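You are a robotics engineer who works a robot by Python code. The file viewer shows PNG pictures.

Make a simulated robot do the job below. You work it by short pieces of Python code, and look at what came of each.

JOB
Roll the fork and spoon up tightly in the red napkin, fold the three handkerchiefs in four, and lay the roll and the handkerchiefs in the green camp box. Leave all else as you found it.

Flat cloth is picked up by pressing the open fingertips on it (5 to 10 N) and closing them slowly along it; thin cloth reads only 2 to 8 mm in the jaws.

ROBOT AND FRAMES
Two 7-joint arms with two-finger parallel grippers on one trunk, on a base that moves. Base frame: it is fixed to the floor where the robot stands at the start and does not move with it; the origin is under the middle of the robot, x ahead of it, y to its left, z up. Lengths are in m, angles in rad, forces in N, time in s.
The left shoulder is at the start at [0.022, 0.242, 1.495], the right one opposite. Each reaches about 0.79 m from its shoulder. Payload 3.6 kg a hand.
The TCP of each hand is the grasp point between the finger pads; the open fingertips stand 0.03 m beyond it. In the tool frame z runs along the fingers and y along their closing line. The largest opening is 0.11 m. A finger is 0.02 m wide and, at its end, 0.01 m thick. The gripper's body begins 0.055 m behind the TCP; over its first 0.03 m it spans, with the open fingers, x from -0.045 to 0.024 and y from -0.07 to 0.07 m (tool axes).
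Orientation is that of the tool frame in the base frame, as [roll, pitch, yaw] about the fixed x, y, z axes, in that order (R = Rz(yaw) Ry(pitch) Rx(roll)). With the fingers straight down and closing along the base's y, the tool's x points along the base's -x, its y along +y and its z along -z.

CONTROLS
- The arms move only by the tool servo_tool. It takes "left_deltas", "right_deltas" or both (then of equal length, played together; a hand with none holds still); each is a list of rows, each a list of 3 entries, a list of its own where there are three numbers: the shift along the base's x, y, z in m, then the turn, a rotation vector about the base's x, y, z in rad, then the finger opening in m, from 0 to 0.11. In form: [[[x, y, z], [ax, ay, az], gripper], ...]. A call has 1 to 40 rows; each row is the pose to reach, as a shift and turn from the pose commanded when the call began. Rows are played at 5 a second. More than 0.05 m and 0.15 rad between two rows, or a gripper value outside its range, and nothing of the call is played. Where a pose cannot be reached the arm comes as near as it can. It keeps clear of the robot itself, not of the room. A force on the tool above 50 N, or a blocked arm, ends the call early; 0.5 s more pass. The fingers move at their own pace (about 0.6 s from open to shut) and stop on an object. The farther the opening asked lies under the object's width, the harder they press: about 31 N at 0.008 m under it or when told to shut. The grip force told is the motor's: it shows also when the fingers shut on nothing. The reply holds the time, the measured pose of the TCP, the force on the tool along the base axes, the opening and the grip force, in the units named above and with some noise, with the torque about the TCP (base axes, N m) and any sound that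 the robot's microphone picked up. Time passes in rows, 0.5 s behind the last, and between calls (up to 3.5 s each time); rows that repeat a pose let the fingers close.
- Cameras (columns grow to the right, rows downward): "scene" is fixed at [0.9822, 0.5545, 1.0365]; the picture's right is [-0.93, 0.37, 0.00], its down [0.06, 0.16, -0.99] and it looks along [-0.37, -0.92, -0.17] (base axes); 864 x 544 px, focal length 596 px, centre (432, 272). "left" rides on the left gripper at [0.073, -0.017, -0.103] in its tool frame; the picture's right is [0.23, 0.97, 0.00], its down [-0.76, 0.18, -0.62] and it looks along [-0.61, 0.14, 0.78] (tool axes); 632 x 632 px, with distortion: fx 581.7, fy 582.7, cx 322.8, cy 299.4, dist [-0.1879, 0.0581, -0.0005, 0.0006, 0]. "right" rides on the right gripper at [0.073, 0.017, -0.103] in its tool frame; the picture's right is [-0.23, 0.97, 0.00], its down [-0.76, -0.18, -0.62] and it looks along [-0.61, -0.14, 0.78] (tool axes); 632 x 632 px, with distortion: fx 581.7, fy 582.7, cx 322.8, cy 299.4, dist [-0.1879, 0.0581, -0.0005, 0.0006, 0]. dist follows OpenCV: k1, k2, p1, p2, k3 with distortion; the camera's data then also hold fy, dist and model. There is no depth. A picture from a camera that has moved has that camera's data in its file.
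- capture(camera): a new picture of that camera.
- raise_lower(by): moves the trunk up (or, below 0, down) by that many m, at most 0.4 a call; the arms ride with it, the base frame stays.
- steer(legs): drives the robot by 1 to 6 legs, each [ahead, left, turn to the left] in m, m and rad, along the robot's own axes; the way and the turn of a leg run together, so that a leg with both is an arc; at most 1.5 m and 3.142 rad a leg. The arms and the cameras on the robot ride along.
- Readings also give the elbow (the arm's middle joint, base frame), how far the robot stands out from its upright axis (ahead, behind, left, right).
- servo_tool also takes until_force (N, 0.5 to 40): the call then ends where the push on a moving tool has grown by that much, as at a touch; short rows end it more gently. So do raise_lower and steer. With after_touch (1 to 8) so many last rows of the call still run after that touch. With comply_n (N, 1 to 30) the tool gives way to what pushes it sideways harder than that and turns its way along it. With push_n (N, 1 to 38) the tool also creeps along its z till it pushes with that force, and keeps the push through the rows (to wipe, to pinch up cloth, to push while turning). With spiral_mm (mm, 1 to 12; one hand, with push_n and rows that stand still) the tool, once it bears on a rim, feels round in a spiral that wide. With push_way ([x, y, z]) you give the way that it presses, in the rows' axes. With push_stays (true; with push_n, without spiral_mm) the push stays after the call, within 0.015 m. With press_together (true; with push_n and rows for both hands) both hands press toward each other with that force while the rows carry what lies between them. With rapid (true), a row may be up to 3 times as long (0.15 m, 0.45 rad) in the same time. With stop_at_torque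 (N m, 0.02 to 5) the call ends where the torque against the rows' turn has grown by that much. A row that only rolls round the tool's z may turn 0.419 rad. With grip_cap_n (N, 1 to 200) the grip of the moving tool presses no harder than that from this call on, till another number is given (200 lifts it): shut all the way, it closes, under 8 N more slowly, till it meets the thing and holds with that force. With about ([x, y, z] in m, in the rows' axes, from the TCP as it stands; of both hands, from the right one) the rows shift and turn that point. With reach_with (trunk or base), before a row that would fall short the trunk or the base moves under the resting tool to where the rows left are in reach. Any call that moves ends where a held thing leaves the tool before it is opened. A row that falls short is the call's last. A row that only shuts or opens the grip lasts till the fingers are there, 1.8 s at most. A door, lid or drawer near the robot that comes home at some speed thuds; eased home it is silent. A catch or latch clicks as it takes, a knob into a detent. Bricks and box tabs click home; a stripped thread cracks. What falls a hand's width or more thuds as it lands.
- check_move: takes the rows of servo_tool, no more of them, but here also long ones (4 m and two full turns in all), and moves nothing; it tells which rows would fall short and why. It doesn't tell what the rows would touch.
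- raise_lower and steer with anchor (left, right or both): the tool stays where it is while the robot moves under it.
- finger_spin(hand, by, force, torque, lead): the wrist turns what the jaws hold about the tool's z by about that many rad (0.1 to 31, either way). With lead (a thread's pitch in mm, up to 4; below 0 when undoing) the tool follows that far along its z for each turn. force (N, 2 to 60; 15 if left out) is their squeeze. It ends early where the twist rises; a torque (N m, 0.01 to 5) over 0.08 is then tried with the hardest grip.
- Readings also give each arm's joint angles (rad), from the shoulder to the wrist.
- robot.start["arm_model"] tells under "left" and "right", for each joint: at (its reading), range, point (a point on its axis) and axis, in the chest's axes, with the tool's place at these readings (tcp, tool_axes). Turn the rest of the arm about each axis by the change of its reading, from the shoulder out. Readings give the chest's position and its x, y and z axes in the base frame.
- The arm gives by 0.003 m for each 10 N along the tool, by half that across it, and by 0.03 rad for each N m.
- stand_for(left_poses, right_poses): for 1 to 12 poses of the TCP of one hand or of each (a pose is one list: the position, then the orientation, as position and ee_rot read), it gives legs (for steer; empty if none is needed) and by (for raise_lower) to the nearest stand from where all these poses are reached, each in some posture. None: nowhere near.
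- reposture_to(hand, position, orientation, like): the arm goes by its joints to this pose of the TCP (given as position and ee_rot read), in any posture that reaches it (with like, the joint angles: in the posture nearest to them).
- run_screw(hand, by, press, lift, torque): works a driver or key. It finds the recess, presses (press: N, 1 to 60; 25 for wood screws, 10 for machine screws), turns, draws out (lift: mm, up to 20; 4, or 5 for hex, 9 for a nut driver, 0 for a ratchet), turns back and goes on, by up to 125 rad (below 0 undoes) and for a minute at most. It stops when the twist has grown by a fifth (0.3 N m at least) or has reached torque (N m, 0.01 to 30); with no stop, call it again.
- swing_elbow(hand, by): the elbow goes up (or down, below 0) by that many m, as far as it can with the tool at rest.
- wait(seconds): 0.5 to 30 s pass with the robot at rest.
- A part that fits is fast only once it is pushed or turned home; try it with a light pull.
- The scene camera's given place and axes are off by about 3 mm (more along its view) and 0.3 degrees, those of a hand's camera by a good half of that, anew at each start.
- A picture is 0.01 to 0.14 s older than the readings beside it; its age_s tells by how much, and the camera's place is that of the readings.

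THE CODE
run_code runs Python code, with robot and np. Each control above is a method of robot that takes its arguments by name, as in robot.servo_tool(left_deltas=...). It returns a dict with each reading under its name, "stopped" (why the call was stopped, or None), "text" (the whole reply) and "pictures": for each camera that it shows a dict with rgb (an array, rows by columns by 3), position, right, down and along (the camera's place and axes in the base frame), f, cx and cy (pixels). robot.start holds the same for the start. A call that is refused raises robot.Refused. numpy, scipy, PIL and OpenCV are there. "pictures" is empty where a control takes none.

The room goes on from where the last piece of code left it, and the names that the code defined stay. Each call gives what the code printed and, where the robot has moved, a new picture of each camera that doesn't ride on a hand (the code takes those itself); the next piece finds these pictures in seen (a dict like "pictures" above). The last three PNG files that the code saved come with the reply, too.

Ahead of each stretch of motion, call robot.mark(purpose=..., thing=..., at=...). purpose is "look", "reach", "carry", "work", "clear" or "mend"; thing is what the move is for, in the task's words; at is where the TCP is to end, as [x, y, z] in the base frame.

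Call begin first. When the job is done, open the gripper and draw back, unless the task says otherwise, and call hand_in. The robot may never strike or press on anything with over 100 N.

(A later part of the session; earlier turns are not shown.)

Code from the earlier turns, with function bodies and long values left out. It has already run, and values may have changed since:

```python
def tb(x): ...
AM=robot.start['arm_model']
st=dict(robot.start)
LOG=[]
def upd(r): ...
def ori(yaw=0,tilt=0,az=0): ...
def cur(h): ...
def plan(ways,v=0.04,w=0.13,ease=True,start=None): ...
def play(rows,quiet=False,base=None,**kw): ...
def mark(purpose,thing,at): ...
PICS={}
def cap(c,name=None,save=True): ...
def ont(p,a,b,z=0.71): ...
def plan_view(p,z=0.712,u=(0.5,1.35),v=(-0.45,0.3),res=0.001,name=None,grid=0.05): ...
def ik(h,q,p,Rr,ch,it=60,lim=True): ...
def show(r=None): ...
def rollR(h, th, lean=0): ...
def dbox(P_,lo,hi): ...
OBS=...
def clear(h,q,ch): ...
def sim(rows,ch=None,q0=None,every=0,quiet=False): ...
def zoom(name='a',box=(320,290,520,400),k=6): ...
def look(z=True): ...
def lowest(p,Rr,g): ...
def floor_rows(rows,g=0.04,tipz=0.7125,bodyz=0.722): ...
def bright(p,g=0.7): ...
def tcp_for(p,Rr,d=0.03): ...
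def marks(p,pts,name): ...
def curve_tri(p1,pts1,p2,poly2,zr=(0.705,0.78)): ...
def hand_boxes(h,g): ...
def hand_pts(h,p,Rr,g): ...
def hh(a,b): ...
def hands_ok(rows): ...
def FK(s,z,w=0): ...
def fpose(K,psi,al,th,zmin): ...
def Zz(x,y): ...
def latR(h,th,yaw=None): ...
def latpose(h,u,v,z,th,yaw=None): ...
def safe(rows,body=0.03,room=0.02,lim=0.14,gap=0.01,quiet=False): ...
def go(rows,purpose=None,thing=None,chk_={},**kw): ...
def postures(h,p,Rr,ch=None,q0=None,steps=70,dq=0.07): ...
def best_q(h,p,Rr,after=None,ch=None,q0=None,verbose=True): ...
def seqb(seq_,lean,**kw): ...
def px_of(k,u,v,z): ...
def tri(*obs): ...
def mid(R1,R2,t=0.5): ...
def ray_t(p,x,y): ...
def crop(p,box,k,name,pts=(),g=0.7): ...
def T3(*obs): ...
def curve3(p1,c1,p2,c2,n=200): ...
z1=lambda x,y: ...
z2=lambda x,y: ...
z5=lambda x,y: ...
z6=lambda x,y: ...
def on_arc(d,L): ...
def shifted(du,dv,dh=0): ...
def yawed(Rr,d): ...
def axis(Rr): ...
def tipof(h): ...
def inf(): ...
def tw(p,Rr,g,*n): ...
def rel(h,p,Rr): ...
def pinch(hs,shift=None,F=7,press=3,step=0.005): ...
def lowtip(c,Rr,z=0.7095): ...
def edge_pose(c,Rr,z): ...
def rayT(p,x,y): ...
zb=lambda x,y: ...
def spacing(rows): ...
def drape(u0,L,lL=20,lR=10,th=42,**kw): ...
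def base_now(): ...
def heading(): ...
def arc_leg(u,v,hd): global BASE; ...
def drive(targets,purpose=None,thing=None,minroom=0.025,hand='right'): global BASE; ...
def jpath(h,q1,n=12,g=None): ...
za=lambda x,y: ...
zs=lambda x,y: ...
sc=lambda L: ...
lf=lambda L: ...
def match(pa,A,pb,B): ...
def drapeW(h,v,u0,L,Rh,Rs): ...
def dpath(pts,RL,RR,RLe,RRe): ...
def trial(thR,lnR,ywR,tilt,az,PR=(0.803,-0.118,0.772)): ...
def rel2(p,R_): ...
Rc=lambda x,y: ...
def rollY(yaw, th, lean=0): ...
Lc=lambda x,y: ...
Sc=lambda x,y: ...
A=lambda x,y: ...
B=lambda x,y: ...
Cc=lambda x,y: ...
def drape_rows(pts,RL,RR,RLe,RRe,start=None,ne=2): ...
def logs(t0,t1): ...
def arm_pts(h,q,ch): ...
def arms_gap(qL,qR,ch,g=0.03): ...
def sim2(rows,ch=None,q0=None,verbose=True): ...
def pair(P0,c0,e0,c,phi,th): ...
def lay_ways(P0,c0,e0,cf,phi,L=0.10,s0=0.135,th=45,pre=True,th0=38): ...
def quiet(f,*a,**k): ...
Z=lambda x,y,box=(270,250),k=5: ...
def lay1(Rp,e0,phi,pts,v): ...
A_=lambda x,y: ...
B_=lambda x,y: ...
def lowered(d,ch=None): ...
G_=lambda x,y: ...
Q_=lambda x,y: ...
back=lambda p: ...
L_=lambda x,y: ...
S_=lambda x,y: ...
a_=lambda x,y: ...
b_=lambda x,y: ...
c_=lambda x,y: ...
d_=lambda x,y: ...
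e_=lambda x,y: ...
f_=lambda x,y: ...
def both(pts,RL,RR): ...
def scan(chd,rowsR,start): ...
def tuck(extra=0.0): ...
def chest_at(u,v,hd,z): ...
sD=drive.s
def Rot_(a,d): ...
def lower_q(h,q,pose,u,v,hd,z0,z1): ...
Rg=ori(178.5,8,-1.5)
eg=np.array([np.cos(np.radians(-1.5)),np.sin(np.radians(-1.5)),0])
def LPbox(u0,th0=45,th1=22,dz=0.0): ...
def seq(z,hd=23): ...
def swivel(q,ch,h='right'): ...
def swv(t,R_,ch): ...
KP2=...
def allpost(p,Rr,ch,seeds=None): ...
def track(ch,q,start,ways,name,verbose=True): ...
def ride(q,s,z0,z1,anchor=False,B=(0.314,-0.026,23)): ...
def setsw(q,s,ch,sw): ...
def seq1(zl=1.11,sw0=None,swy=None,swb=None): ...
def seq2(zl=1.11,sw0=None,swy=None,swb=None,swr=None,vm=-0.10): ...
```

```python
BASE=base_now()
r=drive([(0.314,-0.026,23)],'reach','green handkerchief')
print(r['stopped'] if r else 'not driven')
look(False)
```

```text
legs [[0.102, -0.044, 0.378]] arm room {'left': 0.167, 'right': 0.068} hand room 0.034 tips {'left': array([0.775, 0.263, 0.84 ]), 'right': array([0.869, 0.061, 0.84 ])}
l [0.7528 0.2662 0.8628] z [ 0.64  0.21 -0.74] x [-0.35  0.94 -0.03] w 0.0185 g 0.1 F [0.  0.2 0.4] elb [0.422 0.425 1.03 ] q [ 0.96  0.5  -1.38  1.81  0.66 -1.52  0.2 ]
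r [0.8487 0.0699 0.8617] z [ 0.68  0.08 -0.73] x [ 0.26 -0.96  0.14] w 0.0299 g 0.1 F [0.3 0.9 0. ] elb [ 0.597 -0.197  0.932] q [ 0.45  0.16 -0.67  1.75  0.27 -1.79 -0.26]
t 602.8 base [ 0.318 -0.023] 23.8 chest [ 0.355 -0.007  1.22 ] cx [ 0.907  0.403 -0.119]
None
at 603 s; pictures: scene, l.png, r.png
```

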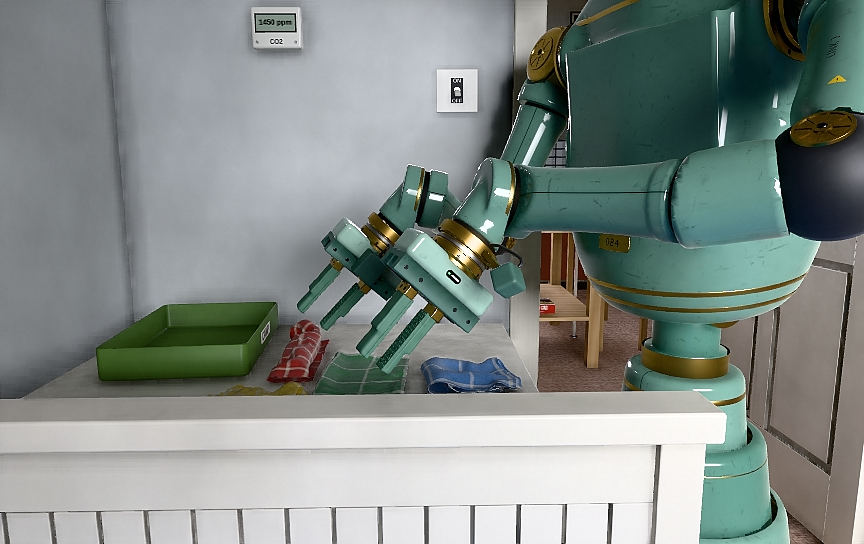

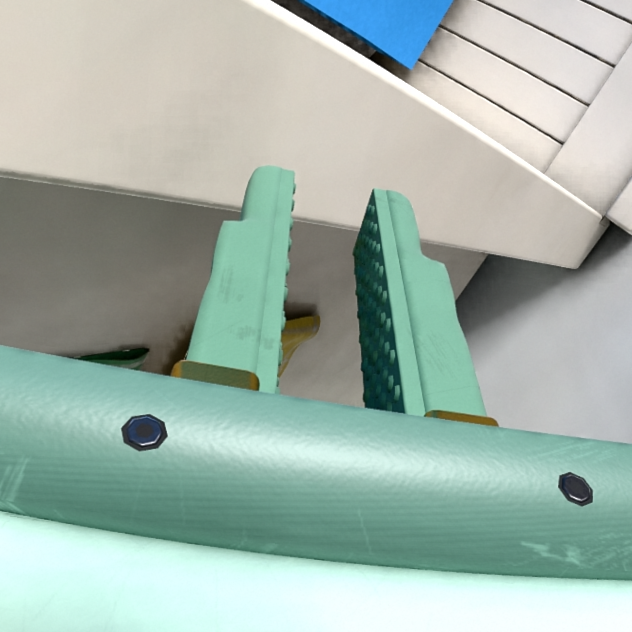

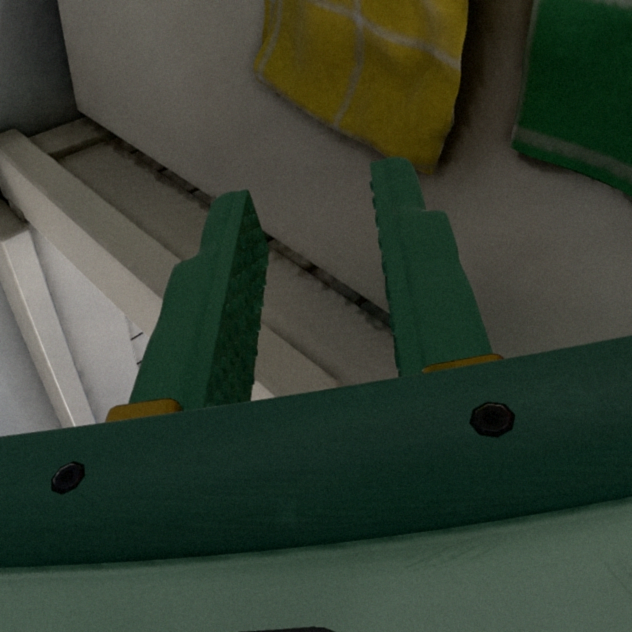

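```python
pr=PICS['r'];PICS['yy_r']=pr
print(ont(pr,513,147,0.714),ont(pr,255,75,0.714),ont(pr,432,175,0.72))
Rg=Rot_((1,0,0),0.55)*ori(178.5,8,-1.5)
rows=plan({'right':[tw((0.817,-0.022,0.80),Rg,0.055),tw((0.814,-0.029,0.765),Rg,0.055,2)]},w=0.14)
r=go(rows,'reach','green handkerchief')
pr=cap('right');PICS['r']=pr
plan_view(pr,0.714,(0.65,1.0),(-0.2,0.15),0.0005,'a')
```

```text
[0.8733 0.0985 0.714 ] [1.0379 0.1194 0.714 ] [0.9061 0.1257 0.72  ]
right q [ 0.51  0.47 -0.69  1.73  1.17 -2.04 -1.34] err 0.0000 elbow [ 0.641 -0.281  0.962] room 0.067 body 0.109 limit 0.61
hands gap 0.122 (row 0), lowest body z 0.845, room 0.160
  >> right joints allow a turn about the tool's z of: [2.967, -1.745]
l [0.753  0.2663 0.8625] z [ 0.64  0.21 -0.74] x [-0.35  0.94 -0.03] w 0.0185 g 0.1 F [0.3 0.  0.2] elb [0.422 0.425 1.03 ] q [ 0.96  0.5  -1.38  1.81  0.66 -1.52  0.2 ]
r [ 0.8097 -0.0288  0.7942] z [ 0.14  0.01 -0.99] x [ 0.99 -0.03  0.14] w 0.0551 g 0.1 F [-0.4  0.3  0.6] elb [ 0.643 -0.283  0.963] q [ 0.52  0.48 -0.71  1.73  1.17 -2.03 -1.33]
t 605.8 base [ 0.318 -0.023] 23.8 chest [ 0.355 -0.007  1.22 ] cx [ 0.907  0.403 -0.12 ]
at 606 s; pictures: scene, right.png, a.png
```

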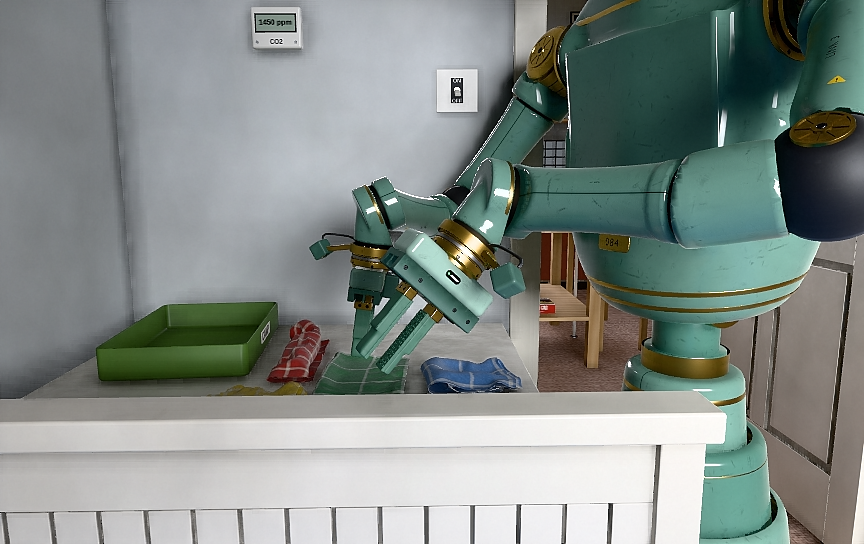

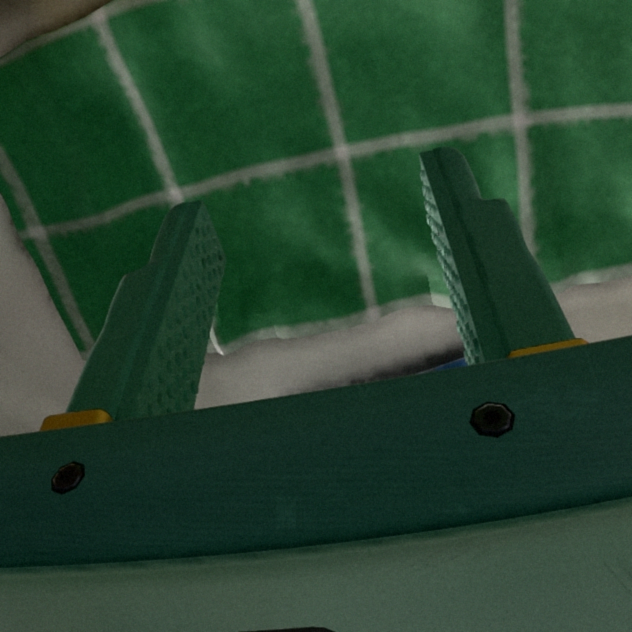

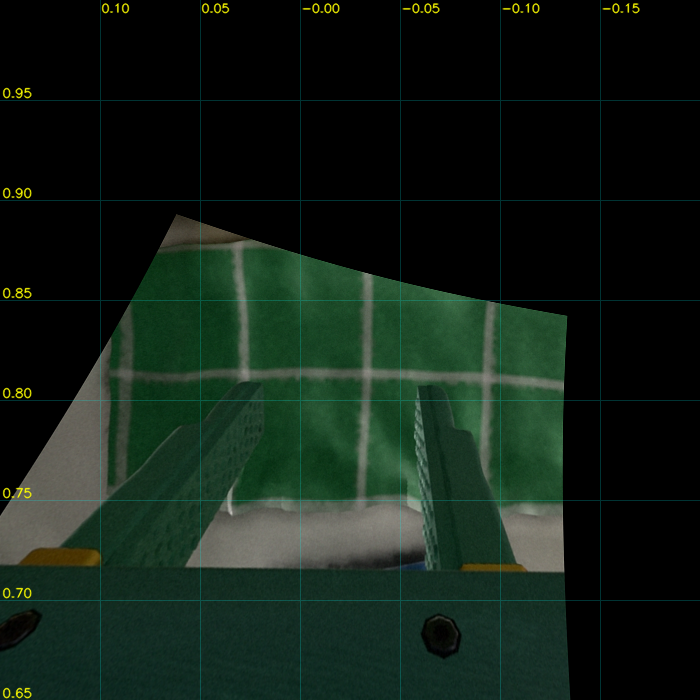

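```python
rows=plan({'right':[tw((0.819,-0.0325,0.73),Rg,0.055,2),tw((0.819,-0.0325,0.712),Rg,0.055,2)]})
r=go(rows,'reach','green handkerchief')
print(tipof('right'))
```

```text
right q [ 0.49  0.46 -0.74  1.57  1.02 -1.8  -1.48] err 0.0001 elbow [ 0.635 -0.278  0.957] room 0.066 body 0.154 limit 0.85
hands gap 0.172 (row 0), lowest body z 0.792, room 0.187
  >> right joints allow a turn about the tool's z of: [2.967, -1.745]
l [0.753  0.2663 0.8624] z [ 0.64  0.21 -0.74] x [-0.35  0.94 -0.03] w 0.0185 g 0.0 F [0.3 0.  0.2] elb [0.422 0.425 1.03 ] q [ 0.96  0.5  -1.38  1.81  0.66 -1.52  0.2 ]
r [ 0.815  -0.0332  0.7419] z [ 0.14  0.01 -0.99] x [ 0.99 -0.03  0.14] w 0.0551 g 0.0 F [-0.3  0.1  0.4] elb [ 0.636 -0.279  0.958] q [ 0.5   0.46 -0.74  1.57  1.03 -1.79 -1.48]
t 607.0 base [ 0.318 -0.023] 23.8 chest [ 0.355 -0.007  1.22 ] cx [ 0.907  0.403 -0.12 ]
[ 0.81916475 -0.03296958  0.71218687]
at 607 s; pictures: scene
```

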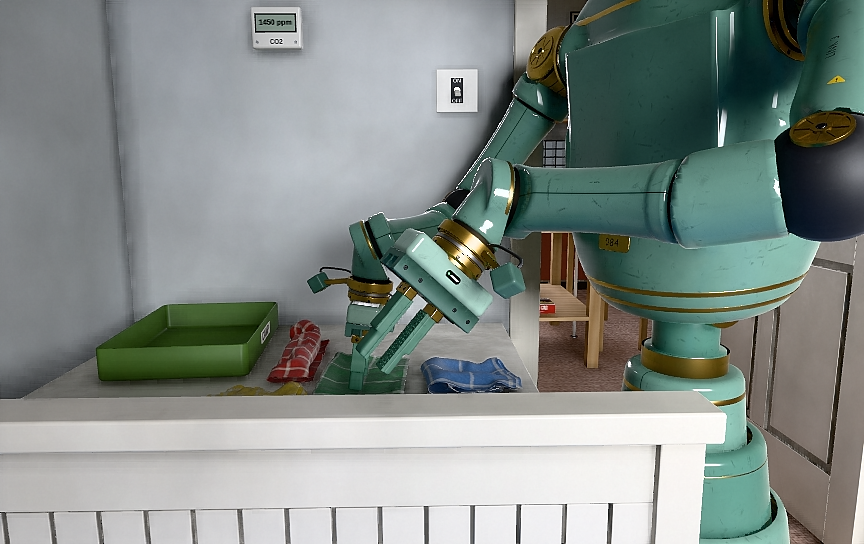

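```python
for e in LOG:
    if 535<e['t']<562 and 'right_position' in e:
        print(round(e['t'],1),np.round(tb(e['right_position']),4),e['right_contact_force'],e['right_torque'],e['right_width'],e['right_grasp_force'],[k for k in e if 'press' in k or 'stop' in k and e[k]])
```

```text
535.6 [ 0.818 -0.048  1.119] [0.5, 0.9, -0.5] [-0.07, 0.02, -0.05] 0.0015 30.6 ['stops so far']
545.1 [ 0.823 -0.045  1.119] [0.6, 0.9, -0.3] [-0.1, 0.04, -0.06] 0.0015 30.9 ['stops so far']
547.3 [ 0.823 -0.045  1.119] [0.8, 0.7, -0.2] [-0.07, 0.07, -0.05] 0.0015 30.9 ['stops so far']
549.3 [ 0.823 -0.046  1.119] [0.7, 0.5, -0.3] [-0.06, 0.06, -0.02] 0.0015 31.3 ['stops so far']
551.0 [ 0.822 -0.045  1.119] [0.6, 0.7, -0.5] [-0.08, 0.02, -0.04] 0.0015 31.1 ['stops so far']
553.1 [ 0.822 -0.045  1.119] [0.8, 0.5, -0.4] [-0.06, 0.05, -0.03] 0.0015 30.9 ['stops so far']
553.5 [ 0.822 -0.045  1.119] [0.7, 0.5, -0.3] [-0.07, 0.06, -0.03] 0.0015 30.9 ['stops so far']
554.7 [ 0.823 -0.046  1.119] [0.7, 0.7, -0.3] [-0.06, 0.07, -0.04] 0.0015 31.0 ['stops so far']
557.5 [ 0.828 -0.039  1.024] [0.7, 0.6, 0.0] [-0.02, 0.08, -0.08] 0.0015 30.9 ['stops so far']
561.1 [ 0.828 -0.039  1.025] [0.7, 0.5, -0.2] [-0.02, 0.06, -0.08] 0.0015 31.1 ['stops so far']
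at 607 s; pictures: none, as the robot has not moved
```

```python
for i,e in enumerate(LOG):
    if 'right_position' in e and e['right_contact_force'][2]>4.5 and e['t']>400:
        for f in LOG[i-1:i+2]:
            print(round(f['t'],1),np.round(tb(f['right_position']),4),f['right_contact_force'],f['right_torque'],f['right_width'],f['right_grasp_force'],[k for k in f if 'press' in k])
        print()
print(st['right_torque'],st['right_contact_force'])
```

```text
468.8 [ 0.812 -0.038  0.741] [-0.2, 0.2, 2.3] [0.03, -0.05, 0.02] 0.0551 0.0 []
470.0 [ 0.813 -0.038  0.741] [-1.7, 0.5, 7.4] [-0.22, 0.18, -0.04] 0.0551 0.5 ['right_still pressing with']
471.7 [ 0.812 -0.038  0.741] [-0.3, -1.0, 8.9] [-0.16, 0.12, 0.02] 0.0343 0.9 ['right_still pressing with']

470.0 [ 0.813 -0.038  0.741] [-1.7, 0.5, 7.4] [-0.22, 0.18, -0.04] 0.0551 0.5 ['right_still pressing with']
471.7 [ 0.812 -0.038  0.741] [-0.3, -1.0, 8.9] [-0.16, 0.12, 0.02] 0.0343 0.9 ['right_still pressing with']
479.3 [ 0.812 -0.038  0.741] [0.0, 0.3, 7.9] [-0.02, 0.03, 0.03] 0.0027 7.0 []

471.7 [ 0.812 -0.038  0.741] [-0.3, -1.0, 8.9] [-0.16, 0.12, 0.02] 0.0343 0.9 ['right_still pressing with']
479.3 [ 0.812 -0.038  0.741] [0.0, 0.3, 7.9] [-0.02, 0.03, 0.03] 0.0027 7.0 []
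481.9 [ 0.812 -0.038  0.862] [-0.2, 0.4, -0.2] [-0.02, -0.03, 0.01] 0.0027 6.7 []

[0.0, -0.02, 0.02] [-0.2, 0.2, 0.4]
at 607 s; pictures: none, as the robot has not moved
```

```python
p,R_=cur('right');mark('work','green handkerchief',p)
r=play({'right':[(p,R_,0.055)]*5},push_n=8,push_way=[0,0,-1],push_stays=True)
print(r['right_torque'],r['right_contact_force'],tipof('right'),r.get('right_mean force'))
print(cur('right')[1].as_matrix().round(4))
```

```text
>> right joints allow a turn about the tool's z of: [2.967, -1.571]
l [0.7527 0.2663 0.8624] z [ 0.64  0.21 -0.74] x [-0.35  0.94 -0.03] w 0.0185 g 0.1 F [0.3 0.  0.3] elb [0.422 0.425 1.03 ] q [ 0.96  0.5  -1.38  1.81  0.66 -1.52  0.2 ]
r [ 0.815  -0.0328  0.7409] z [ 0.14 -0.   -0.99] x [ 0.99 -0.03  0.14] w 0.0551 g 0.1 F [ 0.2 -0.8  6.4] elb [ 0.637 -0.278  0.958] q [ 0.5   0.46 -0.75  1.56  1.03 -1.8  -1.48]
t 608.2 base [ 0.318 -0.023] 23.8 chest [ 0.355 -0.007  1.22 ] cx [ 0.907  0.403 -0.119]
[-0.17, 0.06, 0.04] [-0.1, -0.8, 6.4] [ 0.81917201 -0.03277148  0.71119371] [-1.43, -0.04, 6.97]
[[ 9.898e-01 -2.770e-02  1.396e-01]
 [-2.790e-02 -9.996e-01 -3.000e-04]
 [ 1.395e-01 -3.600e-03 -9.902e-01]]
at 608 s; pictures: scene
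```

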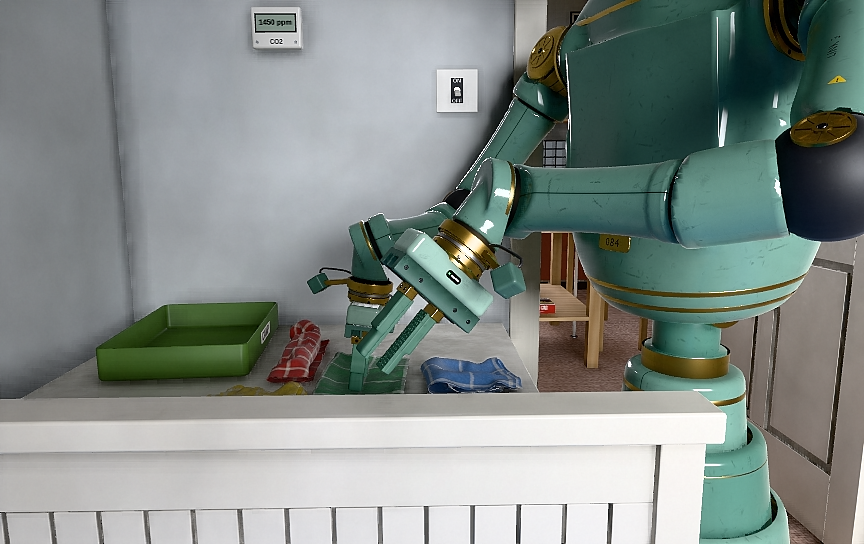

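```python
p,R_=cur('right')
gs=list(np.arange(0.051,0.0145,-0.004))
rows={'right':[(p,Rot_((1,0,0),-0.3)*R_,0.055)]+[(p,Rot_((1,0,0),-0.3)*R_,float(g)) for g in gs]+[(p,Rot_((1,0,0),-0.3)*R_,0.0)]}
r=play(rows,push_n=9,push_way=[0,0,-1])
print(r['right_torque'],r['stopped'])
pr=cap('right');PICS['r']=pr;zoom('a',(280,280,540,420),4)
```

```text
>> right joints allow a turn about the tool's z of: [2.967, -1.745]
l [0.7527 0.2664 0.8627] z [ 0.64  0.21 -0.74] x [-0.35  0.94 -0.03] w 0.0185 g 0.1 F [ 0.  -0.1  0.1] elb [0.422 0.425 1.03 ] q [ 0.96  0.5  -1.38  1.81  0.66 -1.52  0.2 ]
r [ 0.8149 -0.0326  0.7408] z [ 0.14  0.   -0.99] x [ 0.99 -0.03  0.14] w 0.0032 g 30.8 F [0.2 0.1 8.4] elb [ 0.637 -0.278  0.958] q [ 0.5   0.46 -0.75  1.56  1.02 -1.79 -1.48]
t 613.2 base [ 0.318 -0.023] 23.8 chest [ 0.355 -0.007  1.22 ] cx [ 0.907  0.403 -0.119]
[0.01, 0.04, 0.01] None
at 613 s; pictures: scene, right.png, a.png
```

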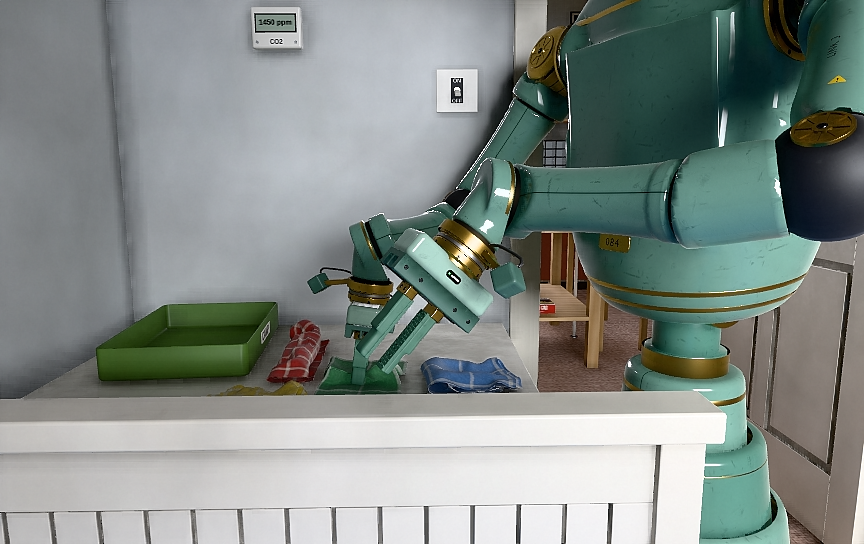

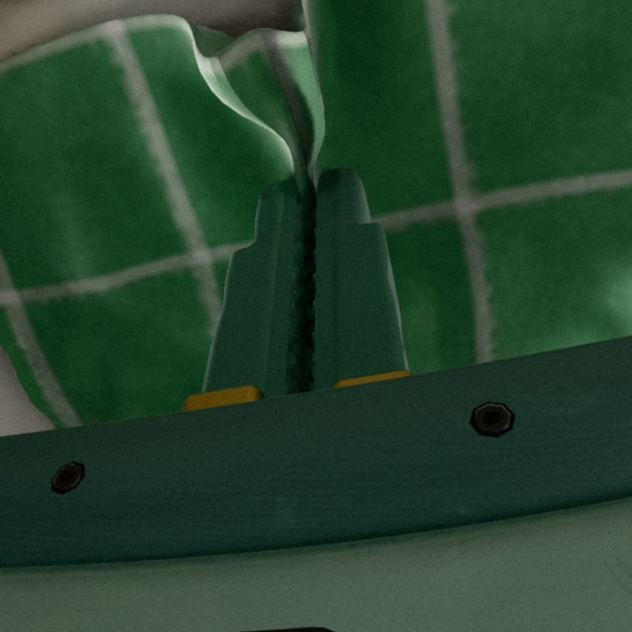

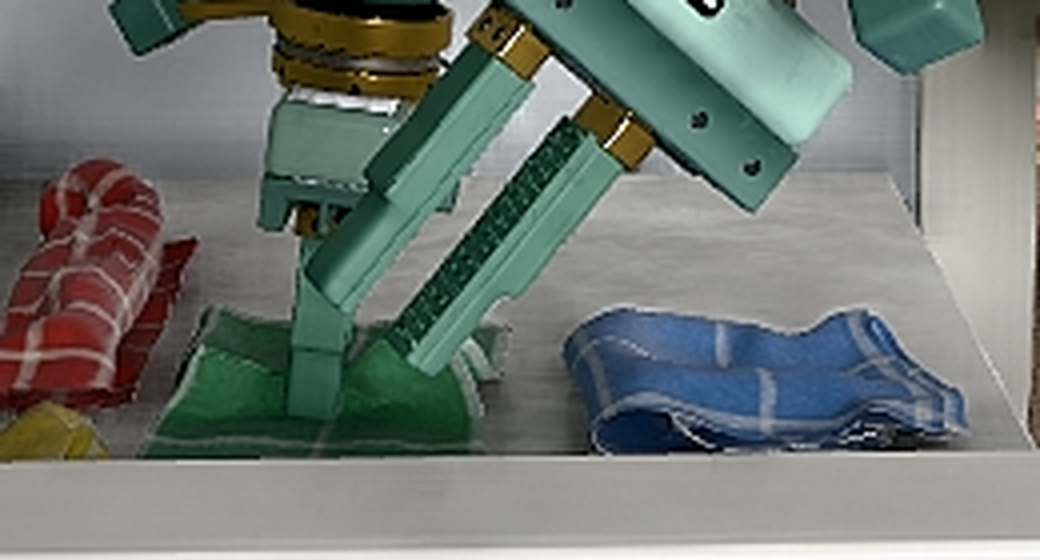

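```python
crop(pr,(150,0,450,260),3.5,'a',g=0.55)
print([k for k in PICS if k[0] in 'hg'])
plan_view(pr,0.714,(0.7,0.95),(-0.15,0.1),0.0003,'b')
```

```text
['h1l', 'h1r', 'h1s', 'h2l', 'h2r', 'h2s', 'g0r', 'g0l', 'g0s', 'g1r', 'g2r', 'g3r', 'g4r', 'g5r', 'g6r', 'g6s', 'g7l', 'g7r', 'g7s', 'g8l', 'g8r', 'g8s', 'g9l', 'g9r', 'g9s', 'g10r', 'g11r', 'g11l', 'g12r', 'g12s', 'g13r', 'gf_l', 'gf_r', 'gf_s']
at 613 s; pictures: a.png, b.png
```

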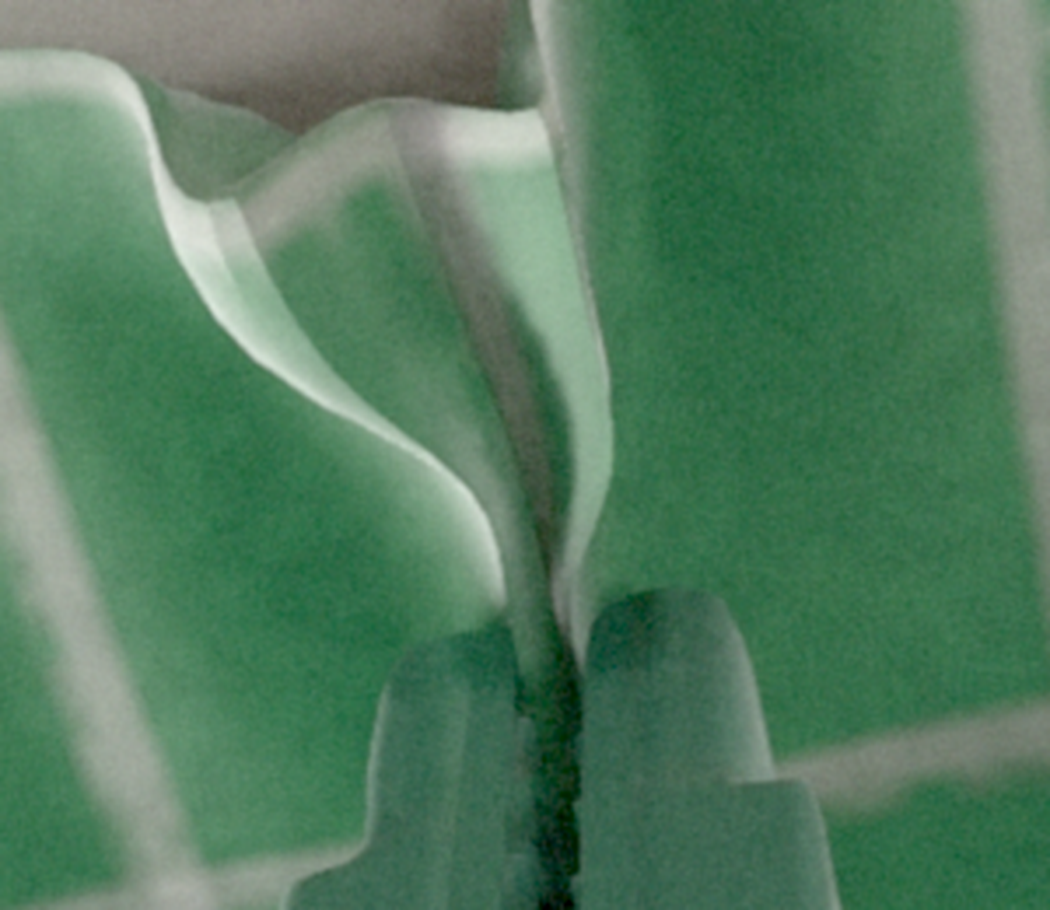

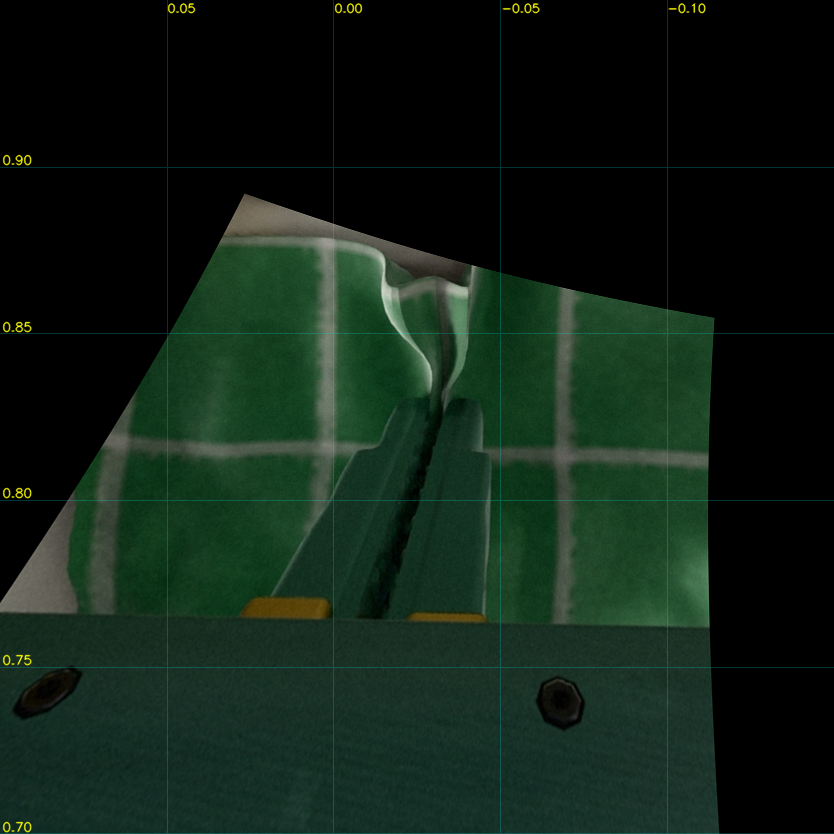

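```python
PICS['gp_r']=pr
p,Rg2=cur('right')
rows=plan({'right':[(p+[0,0,0.06],Rg2,0,4),(p+[0.003,0,0.135],Rg2,0,5)]})
r=go(rows,'work','green handkerchief')
print(r['stopped'])
```

```text
right q [ 0.64  0.53 -0.68  1.88  1.51 -2.36 -1.07] err 0.0000 elbow [ 0.673 -0.286  0.988] room 0.062 body 0.157 limit 0.50
hands gap 0.173 (row 2), lowest body z 0.806, room 0.187
  >> right joints allow a turn about the tool's z of: [4.538, -1.92]
l [0.7531 0.2663 0.8624] z [ 0.64  0.21 -0.74] x [-0.35  0.94 -0.03] w 0.0185 g 0.0 F [ 0.2 -0.2  0.1] elb [0.422 0.425 1.03 ] q [ 0.96  0.5  -1.38  1.81  0.66 -1.52  0.2 ]
r [ 0.8184 -0.0334  0.8719] z [ 0.14 -0.   -0.99] x [ 0.99 -0.03  0.14] w 0.0032 g 31.3 F [-0.3  0.2  0.1] elb [ 0.673 -0.288  0.988] q [ 0.64  0.54 -0.68  1.87  1.5  -2.34 -1.08]
t 615.5 base [ 0.318 -0.023] 23.8 chest [ 0.355 -0.007  1.22 ] cx [ 0.907  0.403 -0.12 ]
None
at 616 s; pictures: scene
```

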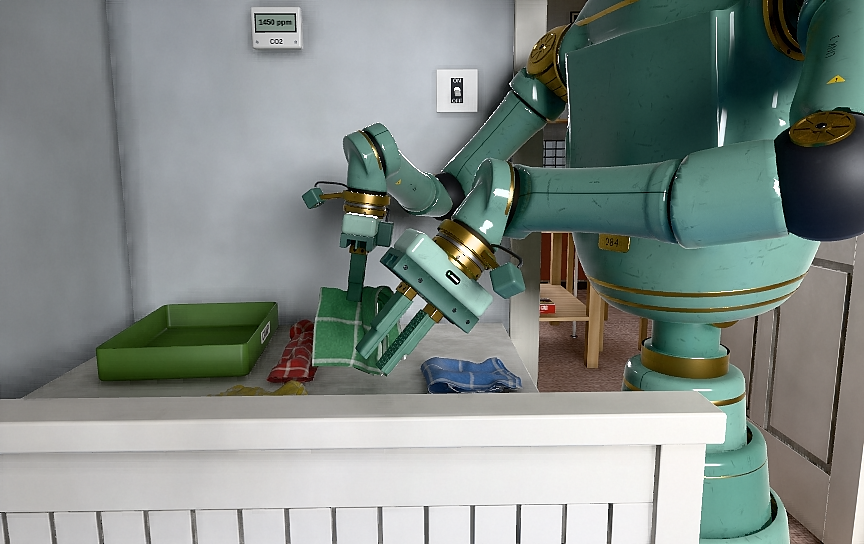

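```python
look(False);zoom('a',(280,240,480,420),5)
```

```text
at 617 s; pictures: l.png, r.png, a.png
```

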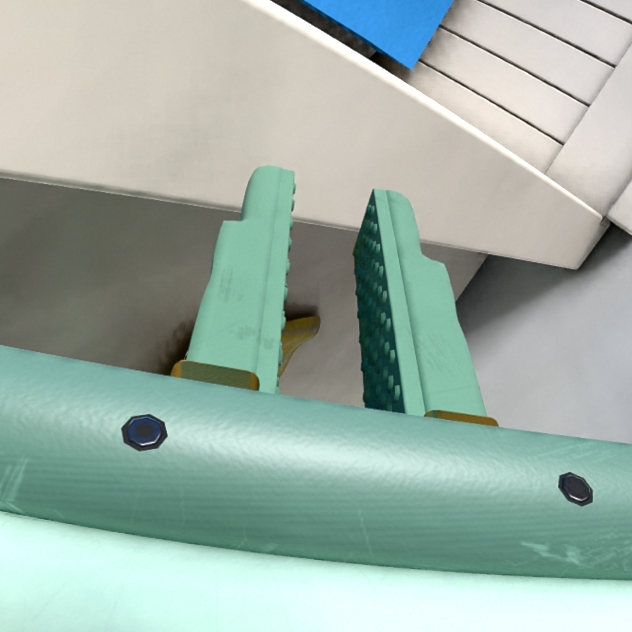

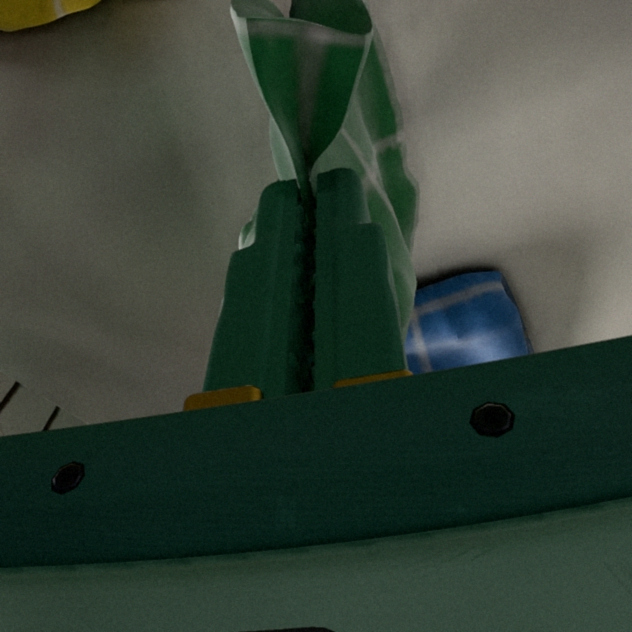

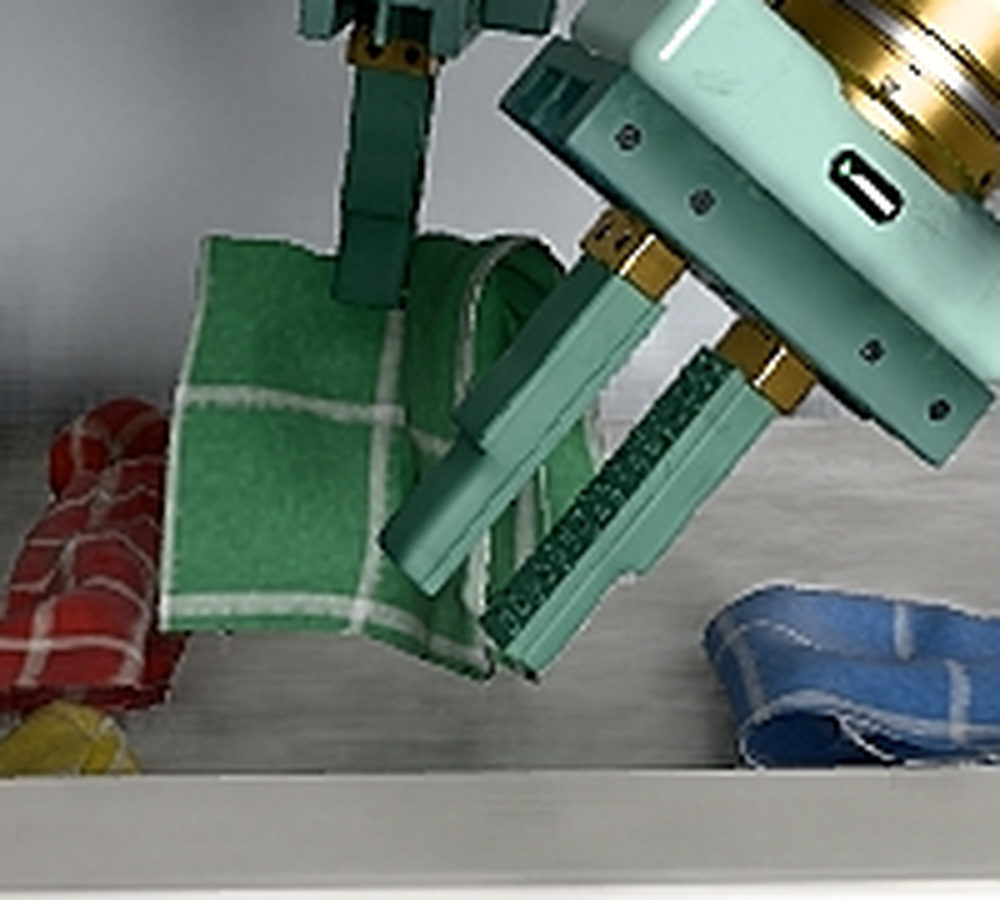

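```python
PICS['gh_r']=PICS['r'];PICS['gh_s']=PICS['sz']
sz=PICS['gf_s']
crop(sz,(80,285,300,395),5,'a')
crop(PICS['gf_r'],(0,0,260,260),3.5,'b',g=0.55)
crop(PICS['gf_l'],(380,130,632,420),3.5,'c')
```

```text
at 617 s; pictures: a.png, b.png, c.png
```

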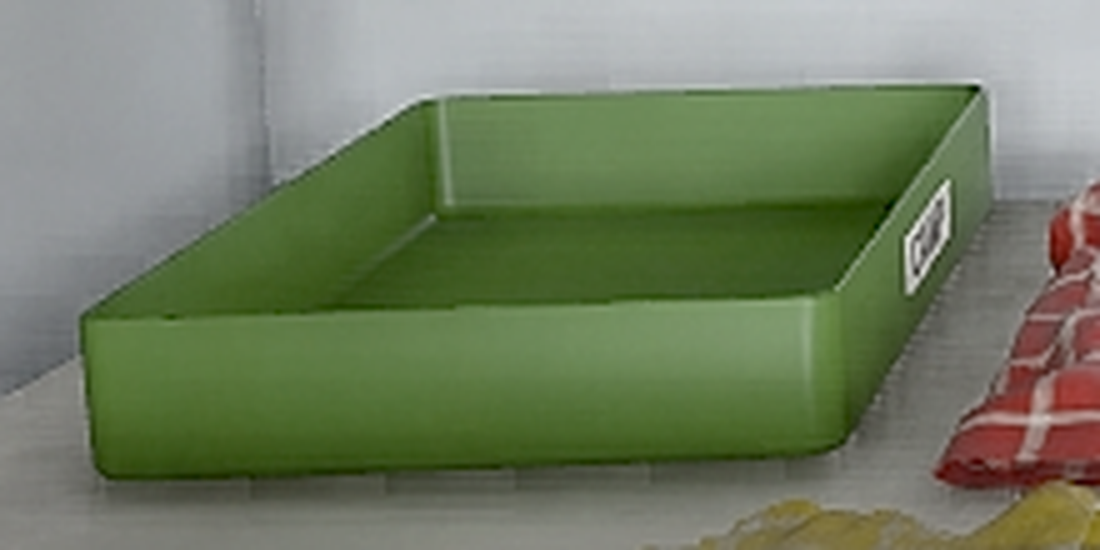

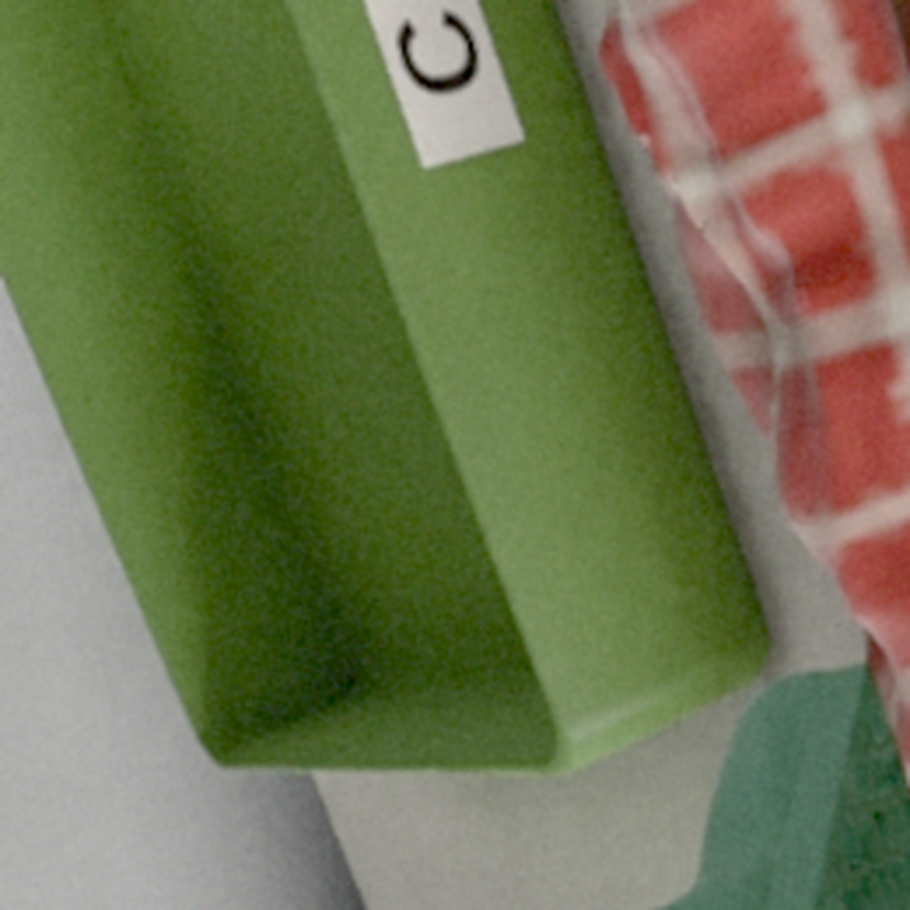

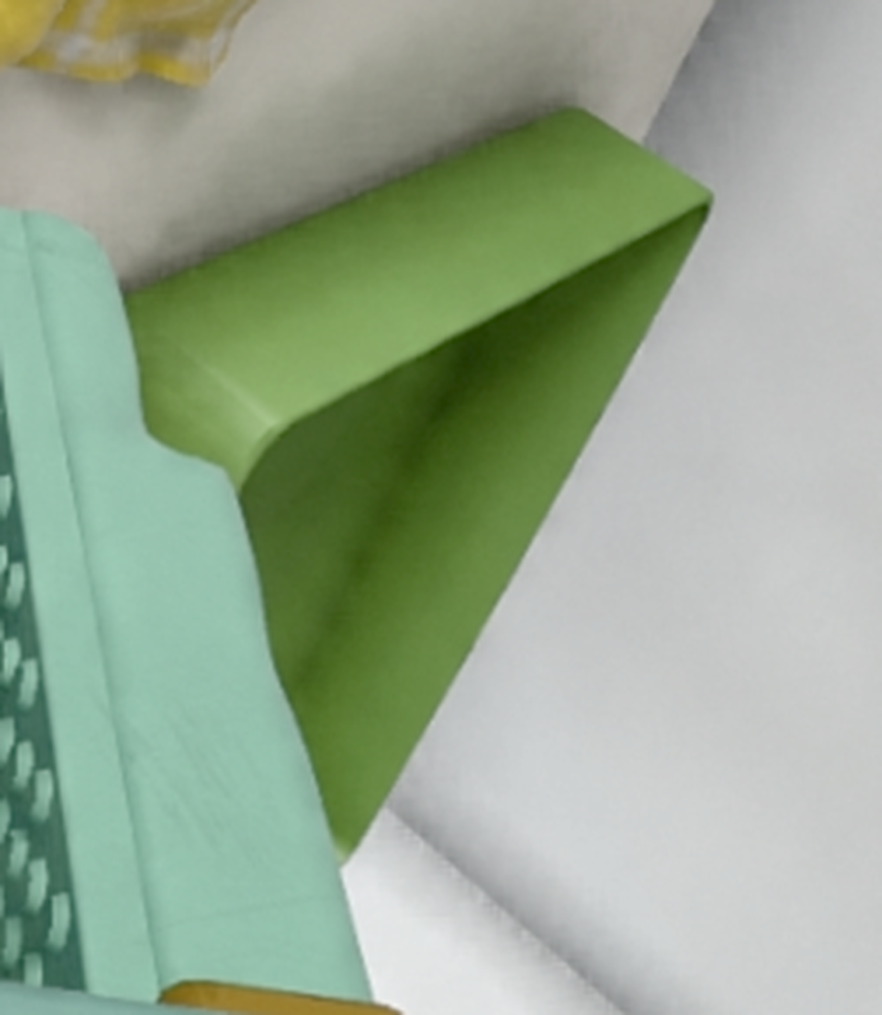

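```python
S_=lambda x,y:(PICS['gf_s'],80+x/5,285+y/5)
R3=lambda x,y:(PICS['gf_r'],x/3.5,y/3.5)
L3=lambda x,y:(PICS['gf_l'],380+x/3.5,130+y/3.5)
print('far-left',T3(S_(84,319),R3(221,765),L3(712,199)))
print('near-left',T3(S_(830,293),R3(560,765),L3(262,445)))
print('far-right',T3(S_(428,97),L3(345,862)))
for z in (0.76,0.765,0.77):
    print(z,[ont(*S_(*p),z).round(3)[:2] for p in [(84,319),(830,293),(985,86),(428,97)]])
print('floor far-right inside',ont(*S_(442,212),0.713),'near-right outside',ont(*S_(992,205),0.709),'left bottom',ont(*S_(105,477),0.709),ont(*S_(840,450),0.709))
print('near wall bottom',ont(*R3(555,0),0.709),ont(*R3(768,645),0.709))
```

```text
far-left (array([ 1.2317, -0.0537,  0.7585]), [0.0013, 0.0021, 0.0026])
near-left (array([ 1.0053, -0.0724,  0.7616]), [0.0016, 0.0035, 0.0022])
far-right (array([ 1.2531, -0.3693,  0.7578]), [0.0033, 0.0033])
0.76 [array([ 1.231, -0.05 ]), array([ 1.005, -0.074]), array([ 1.027, -0.38 ]), array([ 1.254, -0.365])]
0.765 [array([ 1.222, -0.034]), array([ 1.   , -0.056]), array([ 1.021, -0.358]), array([ 1.245, -0.342])]
0.77 [array([ 1.213, -0.017]), array([ 0.995, -0.04 ]), array([ 1.016, -0.336]), array([ 1.235, -0.32 ])]
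floor far-right inside [ 1.2482 -0.3551  0.713 ] near-right outside [ 1.025  -0.3763  0.709 ] left bottom [ 1.2282 -0.0475  0.709 ] [ 1.003  -0.0675  0.709 ]
near wall bottom [ 1.0155 -0.2099  0.709 ] [ 1.0082 -0.0759  0.709 ]
at 617 s; pictures: none, as the robot has not moved
```

```python
BC=np.array([1.129,-0.221]);BY=np.radians(4)
def bx(a,b,z): return np.array([BC[0]+a*np.cos(BY)-b*np.sin(BY),BC[1]+a*np.sin(BY)+b*np.cos(BY),z])
def tobx(p): d=np.array(p[:2])-BC;return np.array([d[0]*np.cos(BY)+d[1]*np.sin(BY),-d[0]*np.sin(BY)+d[1]*np.cos(BY),p[2]])
Rg3=cur('right')[1]
def RG(th): return Rot_((0,0,1),-84.5)*Rot_(eg,th)*Rg3
def boxpts():
    P=[]
    for a in np.linspace(-0.116,0.116,24):
        for b in (-0.159,0.159): P+= [bx(a,b,z) for z in (0.72,0.735,0.75,0.761)]
    for b in np.linspace(-0.159,0.159,33):
        for a in (-0.116,0.116): P+= [bx(a,b,z) for z in (0.72,0.735,0.75,0.761)]
    return np.array(P)
from scipy.spatial import cKDTree
BT=cKDTree(boxpts())
def boxgap(rows):
    G=[BT.query(hand_pts('right',p,R_,max(g,0.004)))[0].min() for p,R_,g in rows['right']];print('box gap %.3f row %d of %d'%(min(G),np.argmin(G),len(G)));return min(G)
rows=plan({'right':[tw((0.86,-0.035,0.885),Rot_((0,0,1),-14)*Rot_(eg,7)*Rg3,0,3),tw((1.07,-0.11,0.905),RG(45),0,11)]})
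boxgap(rows);print(safe(rows));sim2(rows)
q=sim(rows,quiet=True)['right'];s=rows['right'][-1][:2];Bn=(*base_now()[:2],np.degrees(heading()))
print(Bn)
q,s,ch=ride(q,s,1.22,1.11,True,Bn)
LB=[(0.068,0.90,45,1),(0.075,0.868,45,2),(0.092,0.838,45,3),(0.053,0.822,40,3),(0.006,0.795,32,3),(-0.022,0.759,25,3),(-0.035,0.729,22,3)]
W=[tw(bx(a,-0.073,z),RG(th),0,n) for a,z,th,n in LB]
q1,s1=track(ch,q,s,W[:3],'carry');q2,s2=track(ch,q1,s1,W[3:],'lay')
boxgap(plan({'right':W},start={'right':s}))
```

```text
box gap 0.132 row 10 of 14
right q [ 0.72  0.46 -0.38  1.45  0.49 -1.57 -0.41] err 0.0000 elbow [ 0.69  -0.263  0.998] room 0.057 body 0.173 limit 0.51
hands gap 0.185 (row 0), lowest body z 0.910, room 0.214
True
arms gap 0.189 (row 0)
(np.float64(0.318), np.float64(-0.023), np.float64(1364.9662483188688))
  trunk    1.11 [ 1.37 -0.4  -1.54  0.73  1.   -1.45 -0.44] [ 0.319 -0.385  0.991] sw 71 0.7178 -0.048 0.02
  carry    13 [ 1.47 -0.4  -1.66  0.33  1.1  -1.1  -0.7 ] [ 0.321 -0.393  1.014] sw 85 [0.906, -0.046, 0.057, 0.0] hand 0.035
  lay      12 [ 1.28 -0.4  -1.48  0.33  1.09 -1.5  -0.82] [ 0.316 -0.375  0.972] sw 68 [0.8719, -0.046, 0.053, 0.0] hand 0.030
box gap 0.022 row 24 of 25
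at 617 s; pictures: none, as the robot has not moved
```

```python
Bn=(*base_now()[:2],heading())
q=sim(rows,quiet=True)['right'];s=rows['right'][-1][:2]
q,s,ch=ride(q,s,1.22,1.11,True,Bn)
q1,s1=track(ch,q,s,W[:3],'carry');q2,s2=track(ch,q1,s1,W[3:],'lay')
ql,e,el=lower_q('left',np.array(st['left_joint angles']),cur('left'),*Bn,1.22,1.11);print('left',ql.round(2),e,el.round(3),np.round(clear('left',ql,ch),3))
```

```text
trunk    1.11 [ 0.86  0.43 -0.2   1.77  0.73 -2.06 -0.37] [ 0.731 -0.24   0.891] sw 26 0.0 0.085 0.173
  carry    13 [ 1.16  0.65 -0.25  0.76  0.67 -1.09 -1.12] [ 0.781 -0.282  0.978] sw 34 [0.0, 0.037, 0.192, 0.73] hand 0.035
  lay      12 [ 0.81  0.69 -0.15  1.1   0.93 -1.6  -0.9 ] [ 0.73  -0.318  0.919] sw 40 [0.0002, 0.026, 0.211, 0.81] hand 0.030
left [ 1.11  0.52 -1.2   2.15  1.01 -2.01  0.35] 2.181758234549512e-06 [0.464 0.451 0.934] [0.125 0.16 ]
at 617 s; pictures: none, as the robot has not moved
```

```python
r=go(rows,'carry','green handkerchief')
print(r['stopped'])
if not r['stopped']:
    r=upd(robot.raise_lower(by=-0.11,anchor='both'));print(r['stopped']);show(r)
```

```text
right q [ 0.72  0.46 -0.38  1.45  0.49 -1.57 -0.41] err 0.0000 elbow [ 0.69  -0.263  0.998] room 0.057 body 0.173 limit 0.51
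hands gap 0.185 (row 0), lowest body z 0.910, room 0.214
  >> right joints allow a turn about the tool's z of: [4.538, -3.142]
l [0.7531 0.2662 0.8625] z [ 0.64  0.21 -0.74] x [-0.35  0.94 -0.03] w 0.0185 g 0.0 F [ 0.2 -0.2  0.2] elb [0.422 0.424 1.03 ] q [ 0.96  0.5  -1.38  1.81  0.66 -1.52  0.2 ]
r [ 1.049  -0.1075  0.9264] z [ 0.71 -0.09 -0.7 ] x [-0.03 -1.    0.1 ] w 0.0031 g 31.0 F [ 0.3  1.  -0.2] elb [ 0.691 -0.267  1.   ] q [ 0.72  0.48 -0.41  1.45  0.5  -1.56 -0.4 ]
t 620.3 base [ 0.318 -0.023] 23.8 chest [ 0.355 -0.007  1.22 ] cx [ 0.907  0.403 -0.119]
None
None
l [0.753  0.2665 0.8633] z [ 0.64  0.21 -0.74] x [-0.35  0.94 -0.03] w 0.0185 g 0.0 F [0.  0.  0.2] elb [0.464 0.451 0.937] q [ 1.12  0.52 -1.2   2.14  1.02 -2.    0.35]
r [ 1.0487 -0.1071  0.9268] z [ 0.71 -0.09 -0.7 ] x [-0.03 -0.99  0.1 ] w 0.0031 g 30.8 F [ 0.3  1.  -0.3] elb [ 0.732 -0.241  0.892] q [ 0.86  0.43 -0.2   1.77  0.73 -2.06 -0.37]
t 622.6 base [ 0.318 -0.023] 23.8 chest [0.39  0.009 1.11 ] cx [ 0.891  0.396 -0.224]
at 623 s; pictures: scene
```

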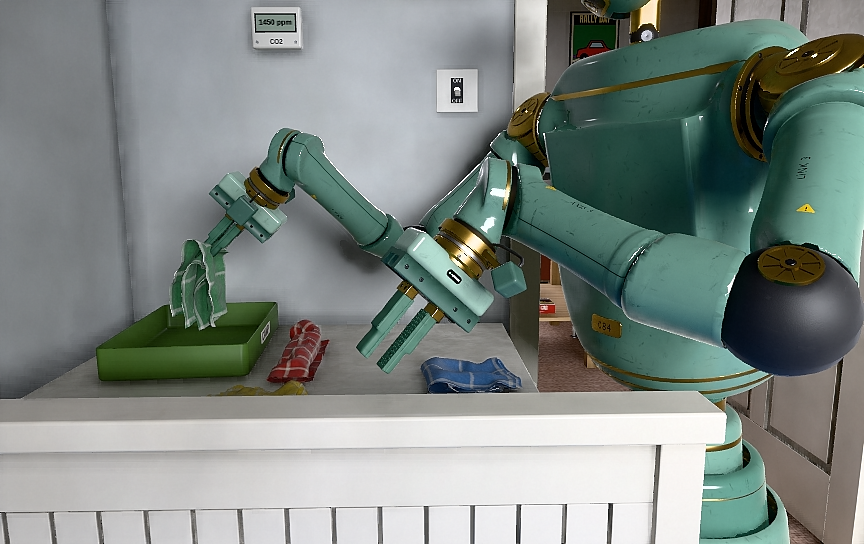

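```python
look(False);zoom('a',(80,200,340,400),4)
```

```text
at 624 s; pictures: l.png, r.png, a.png
```

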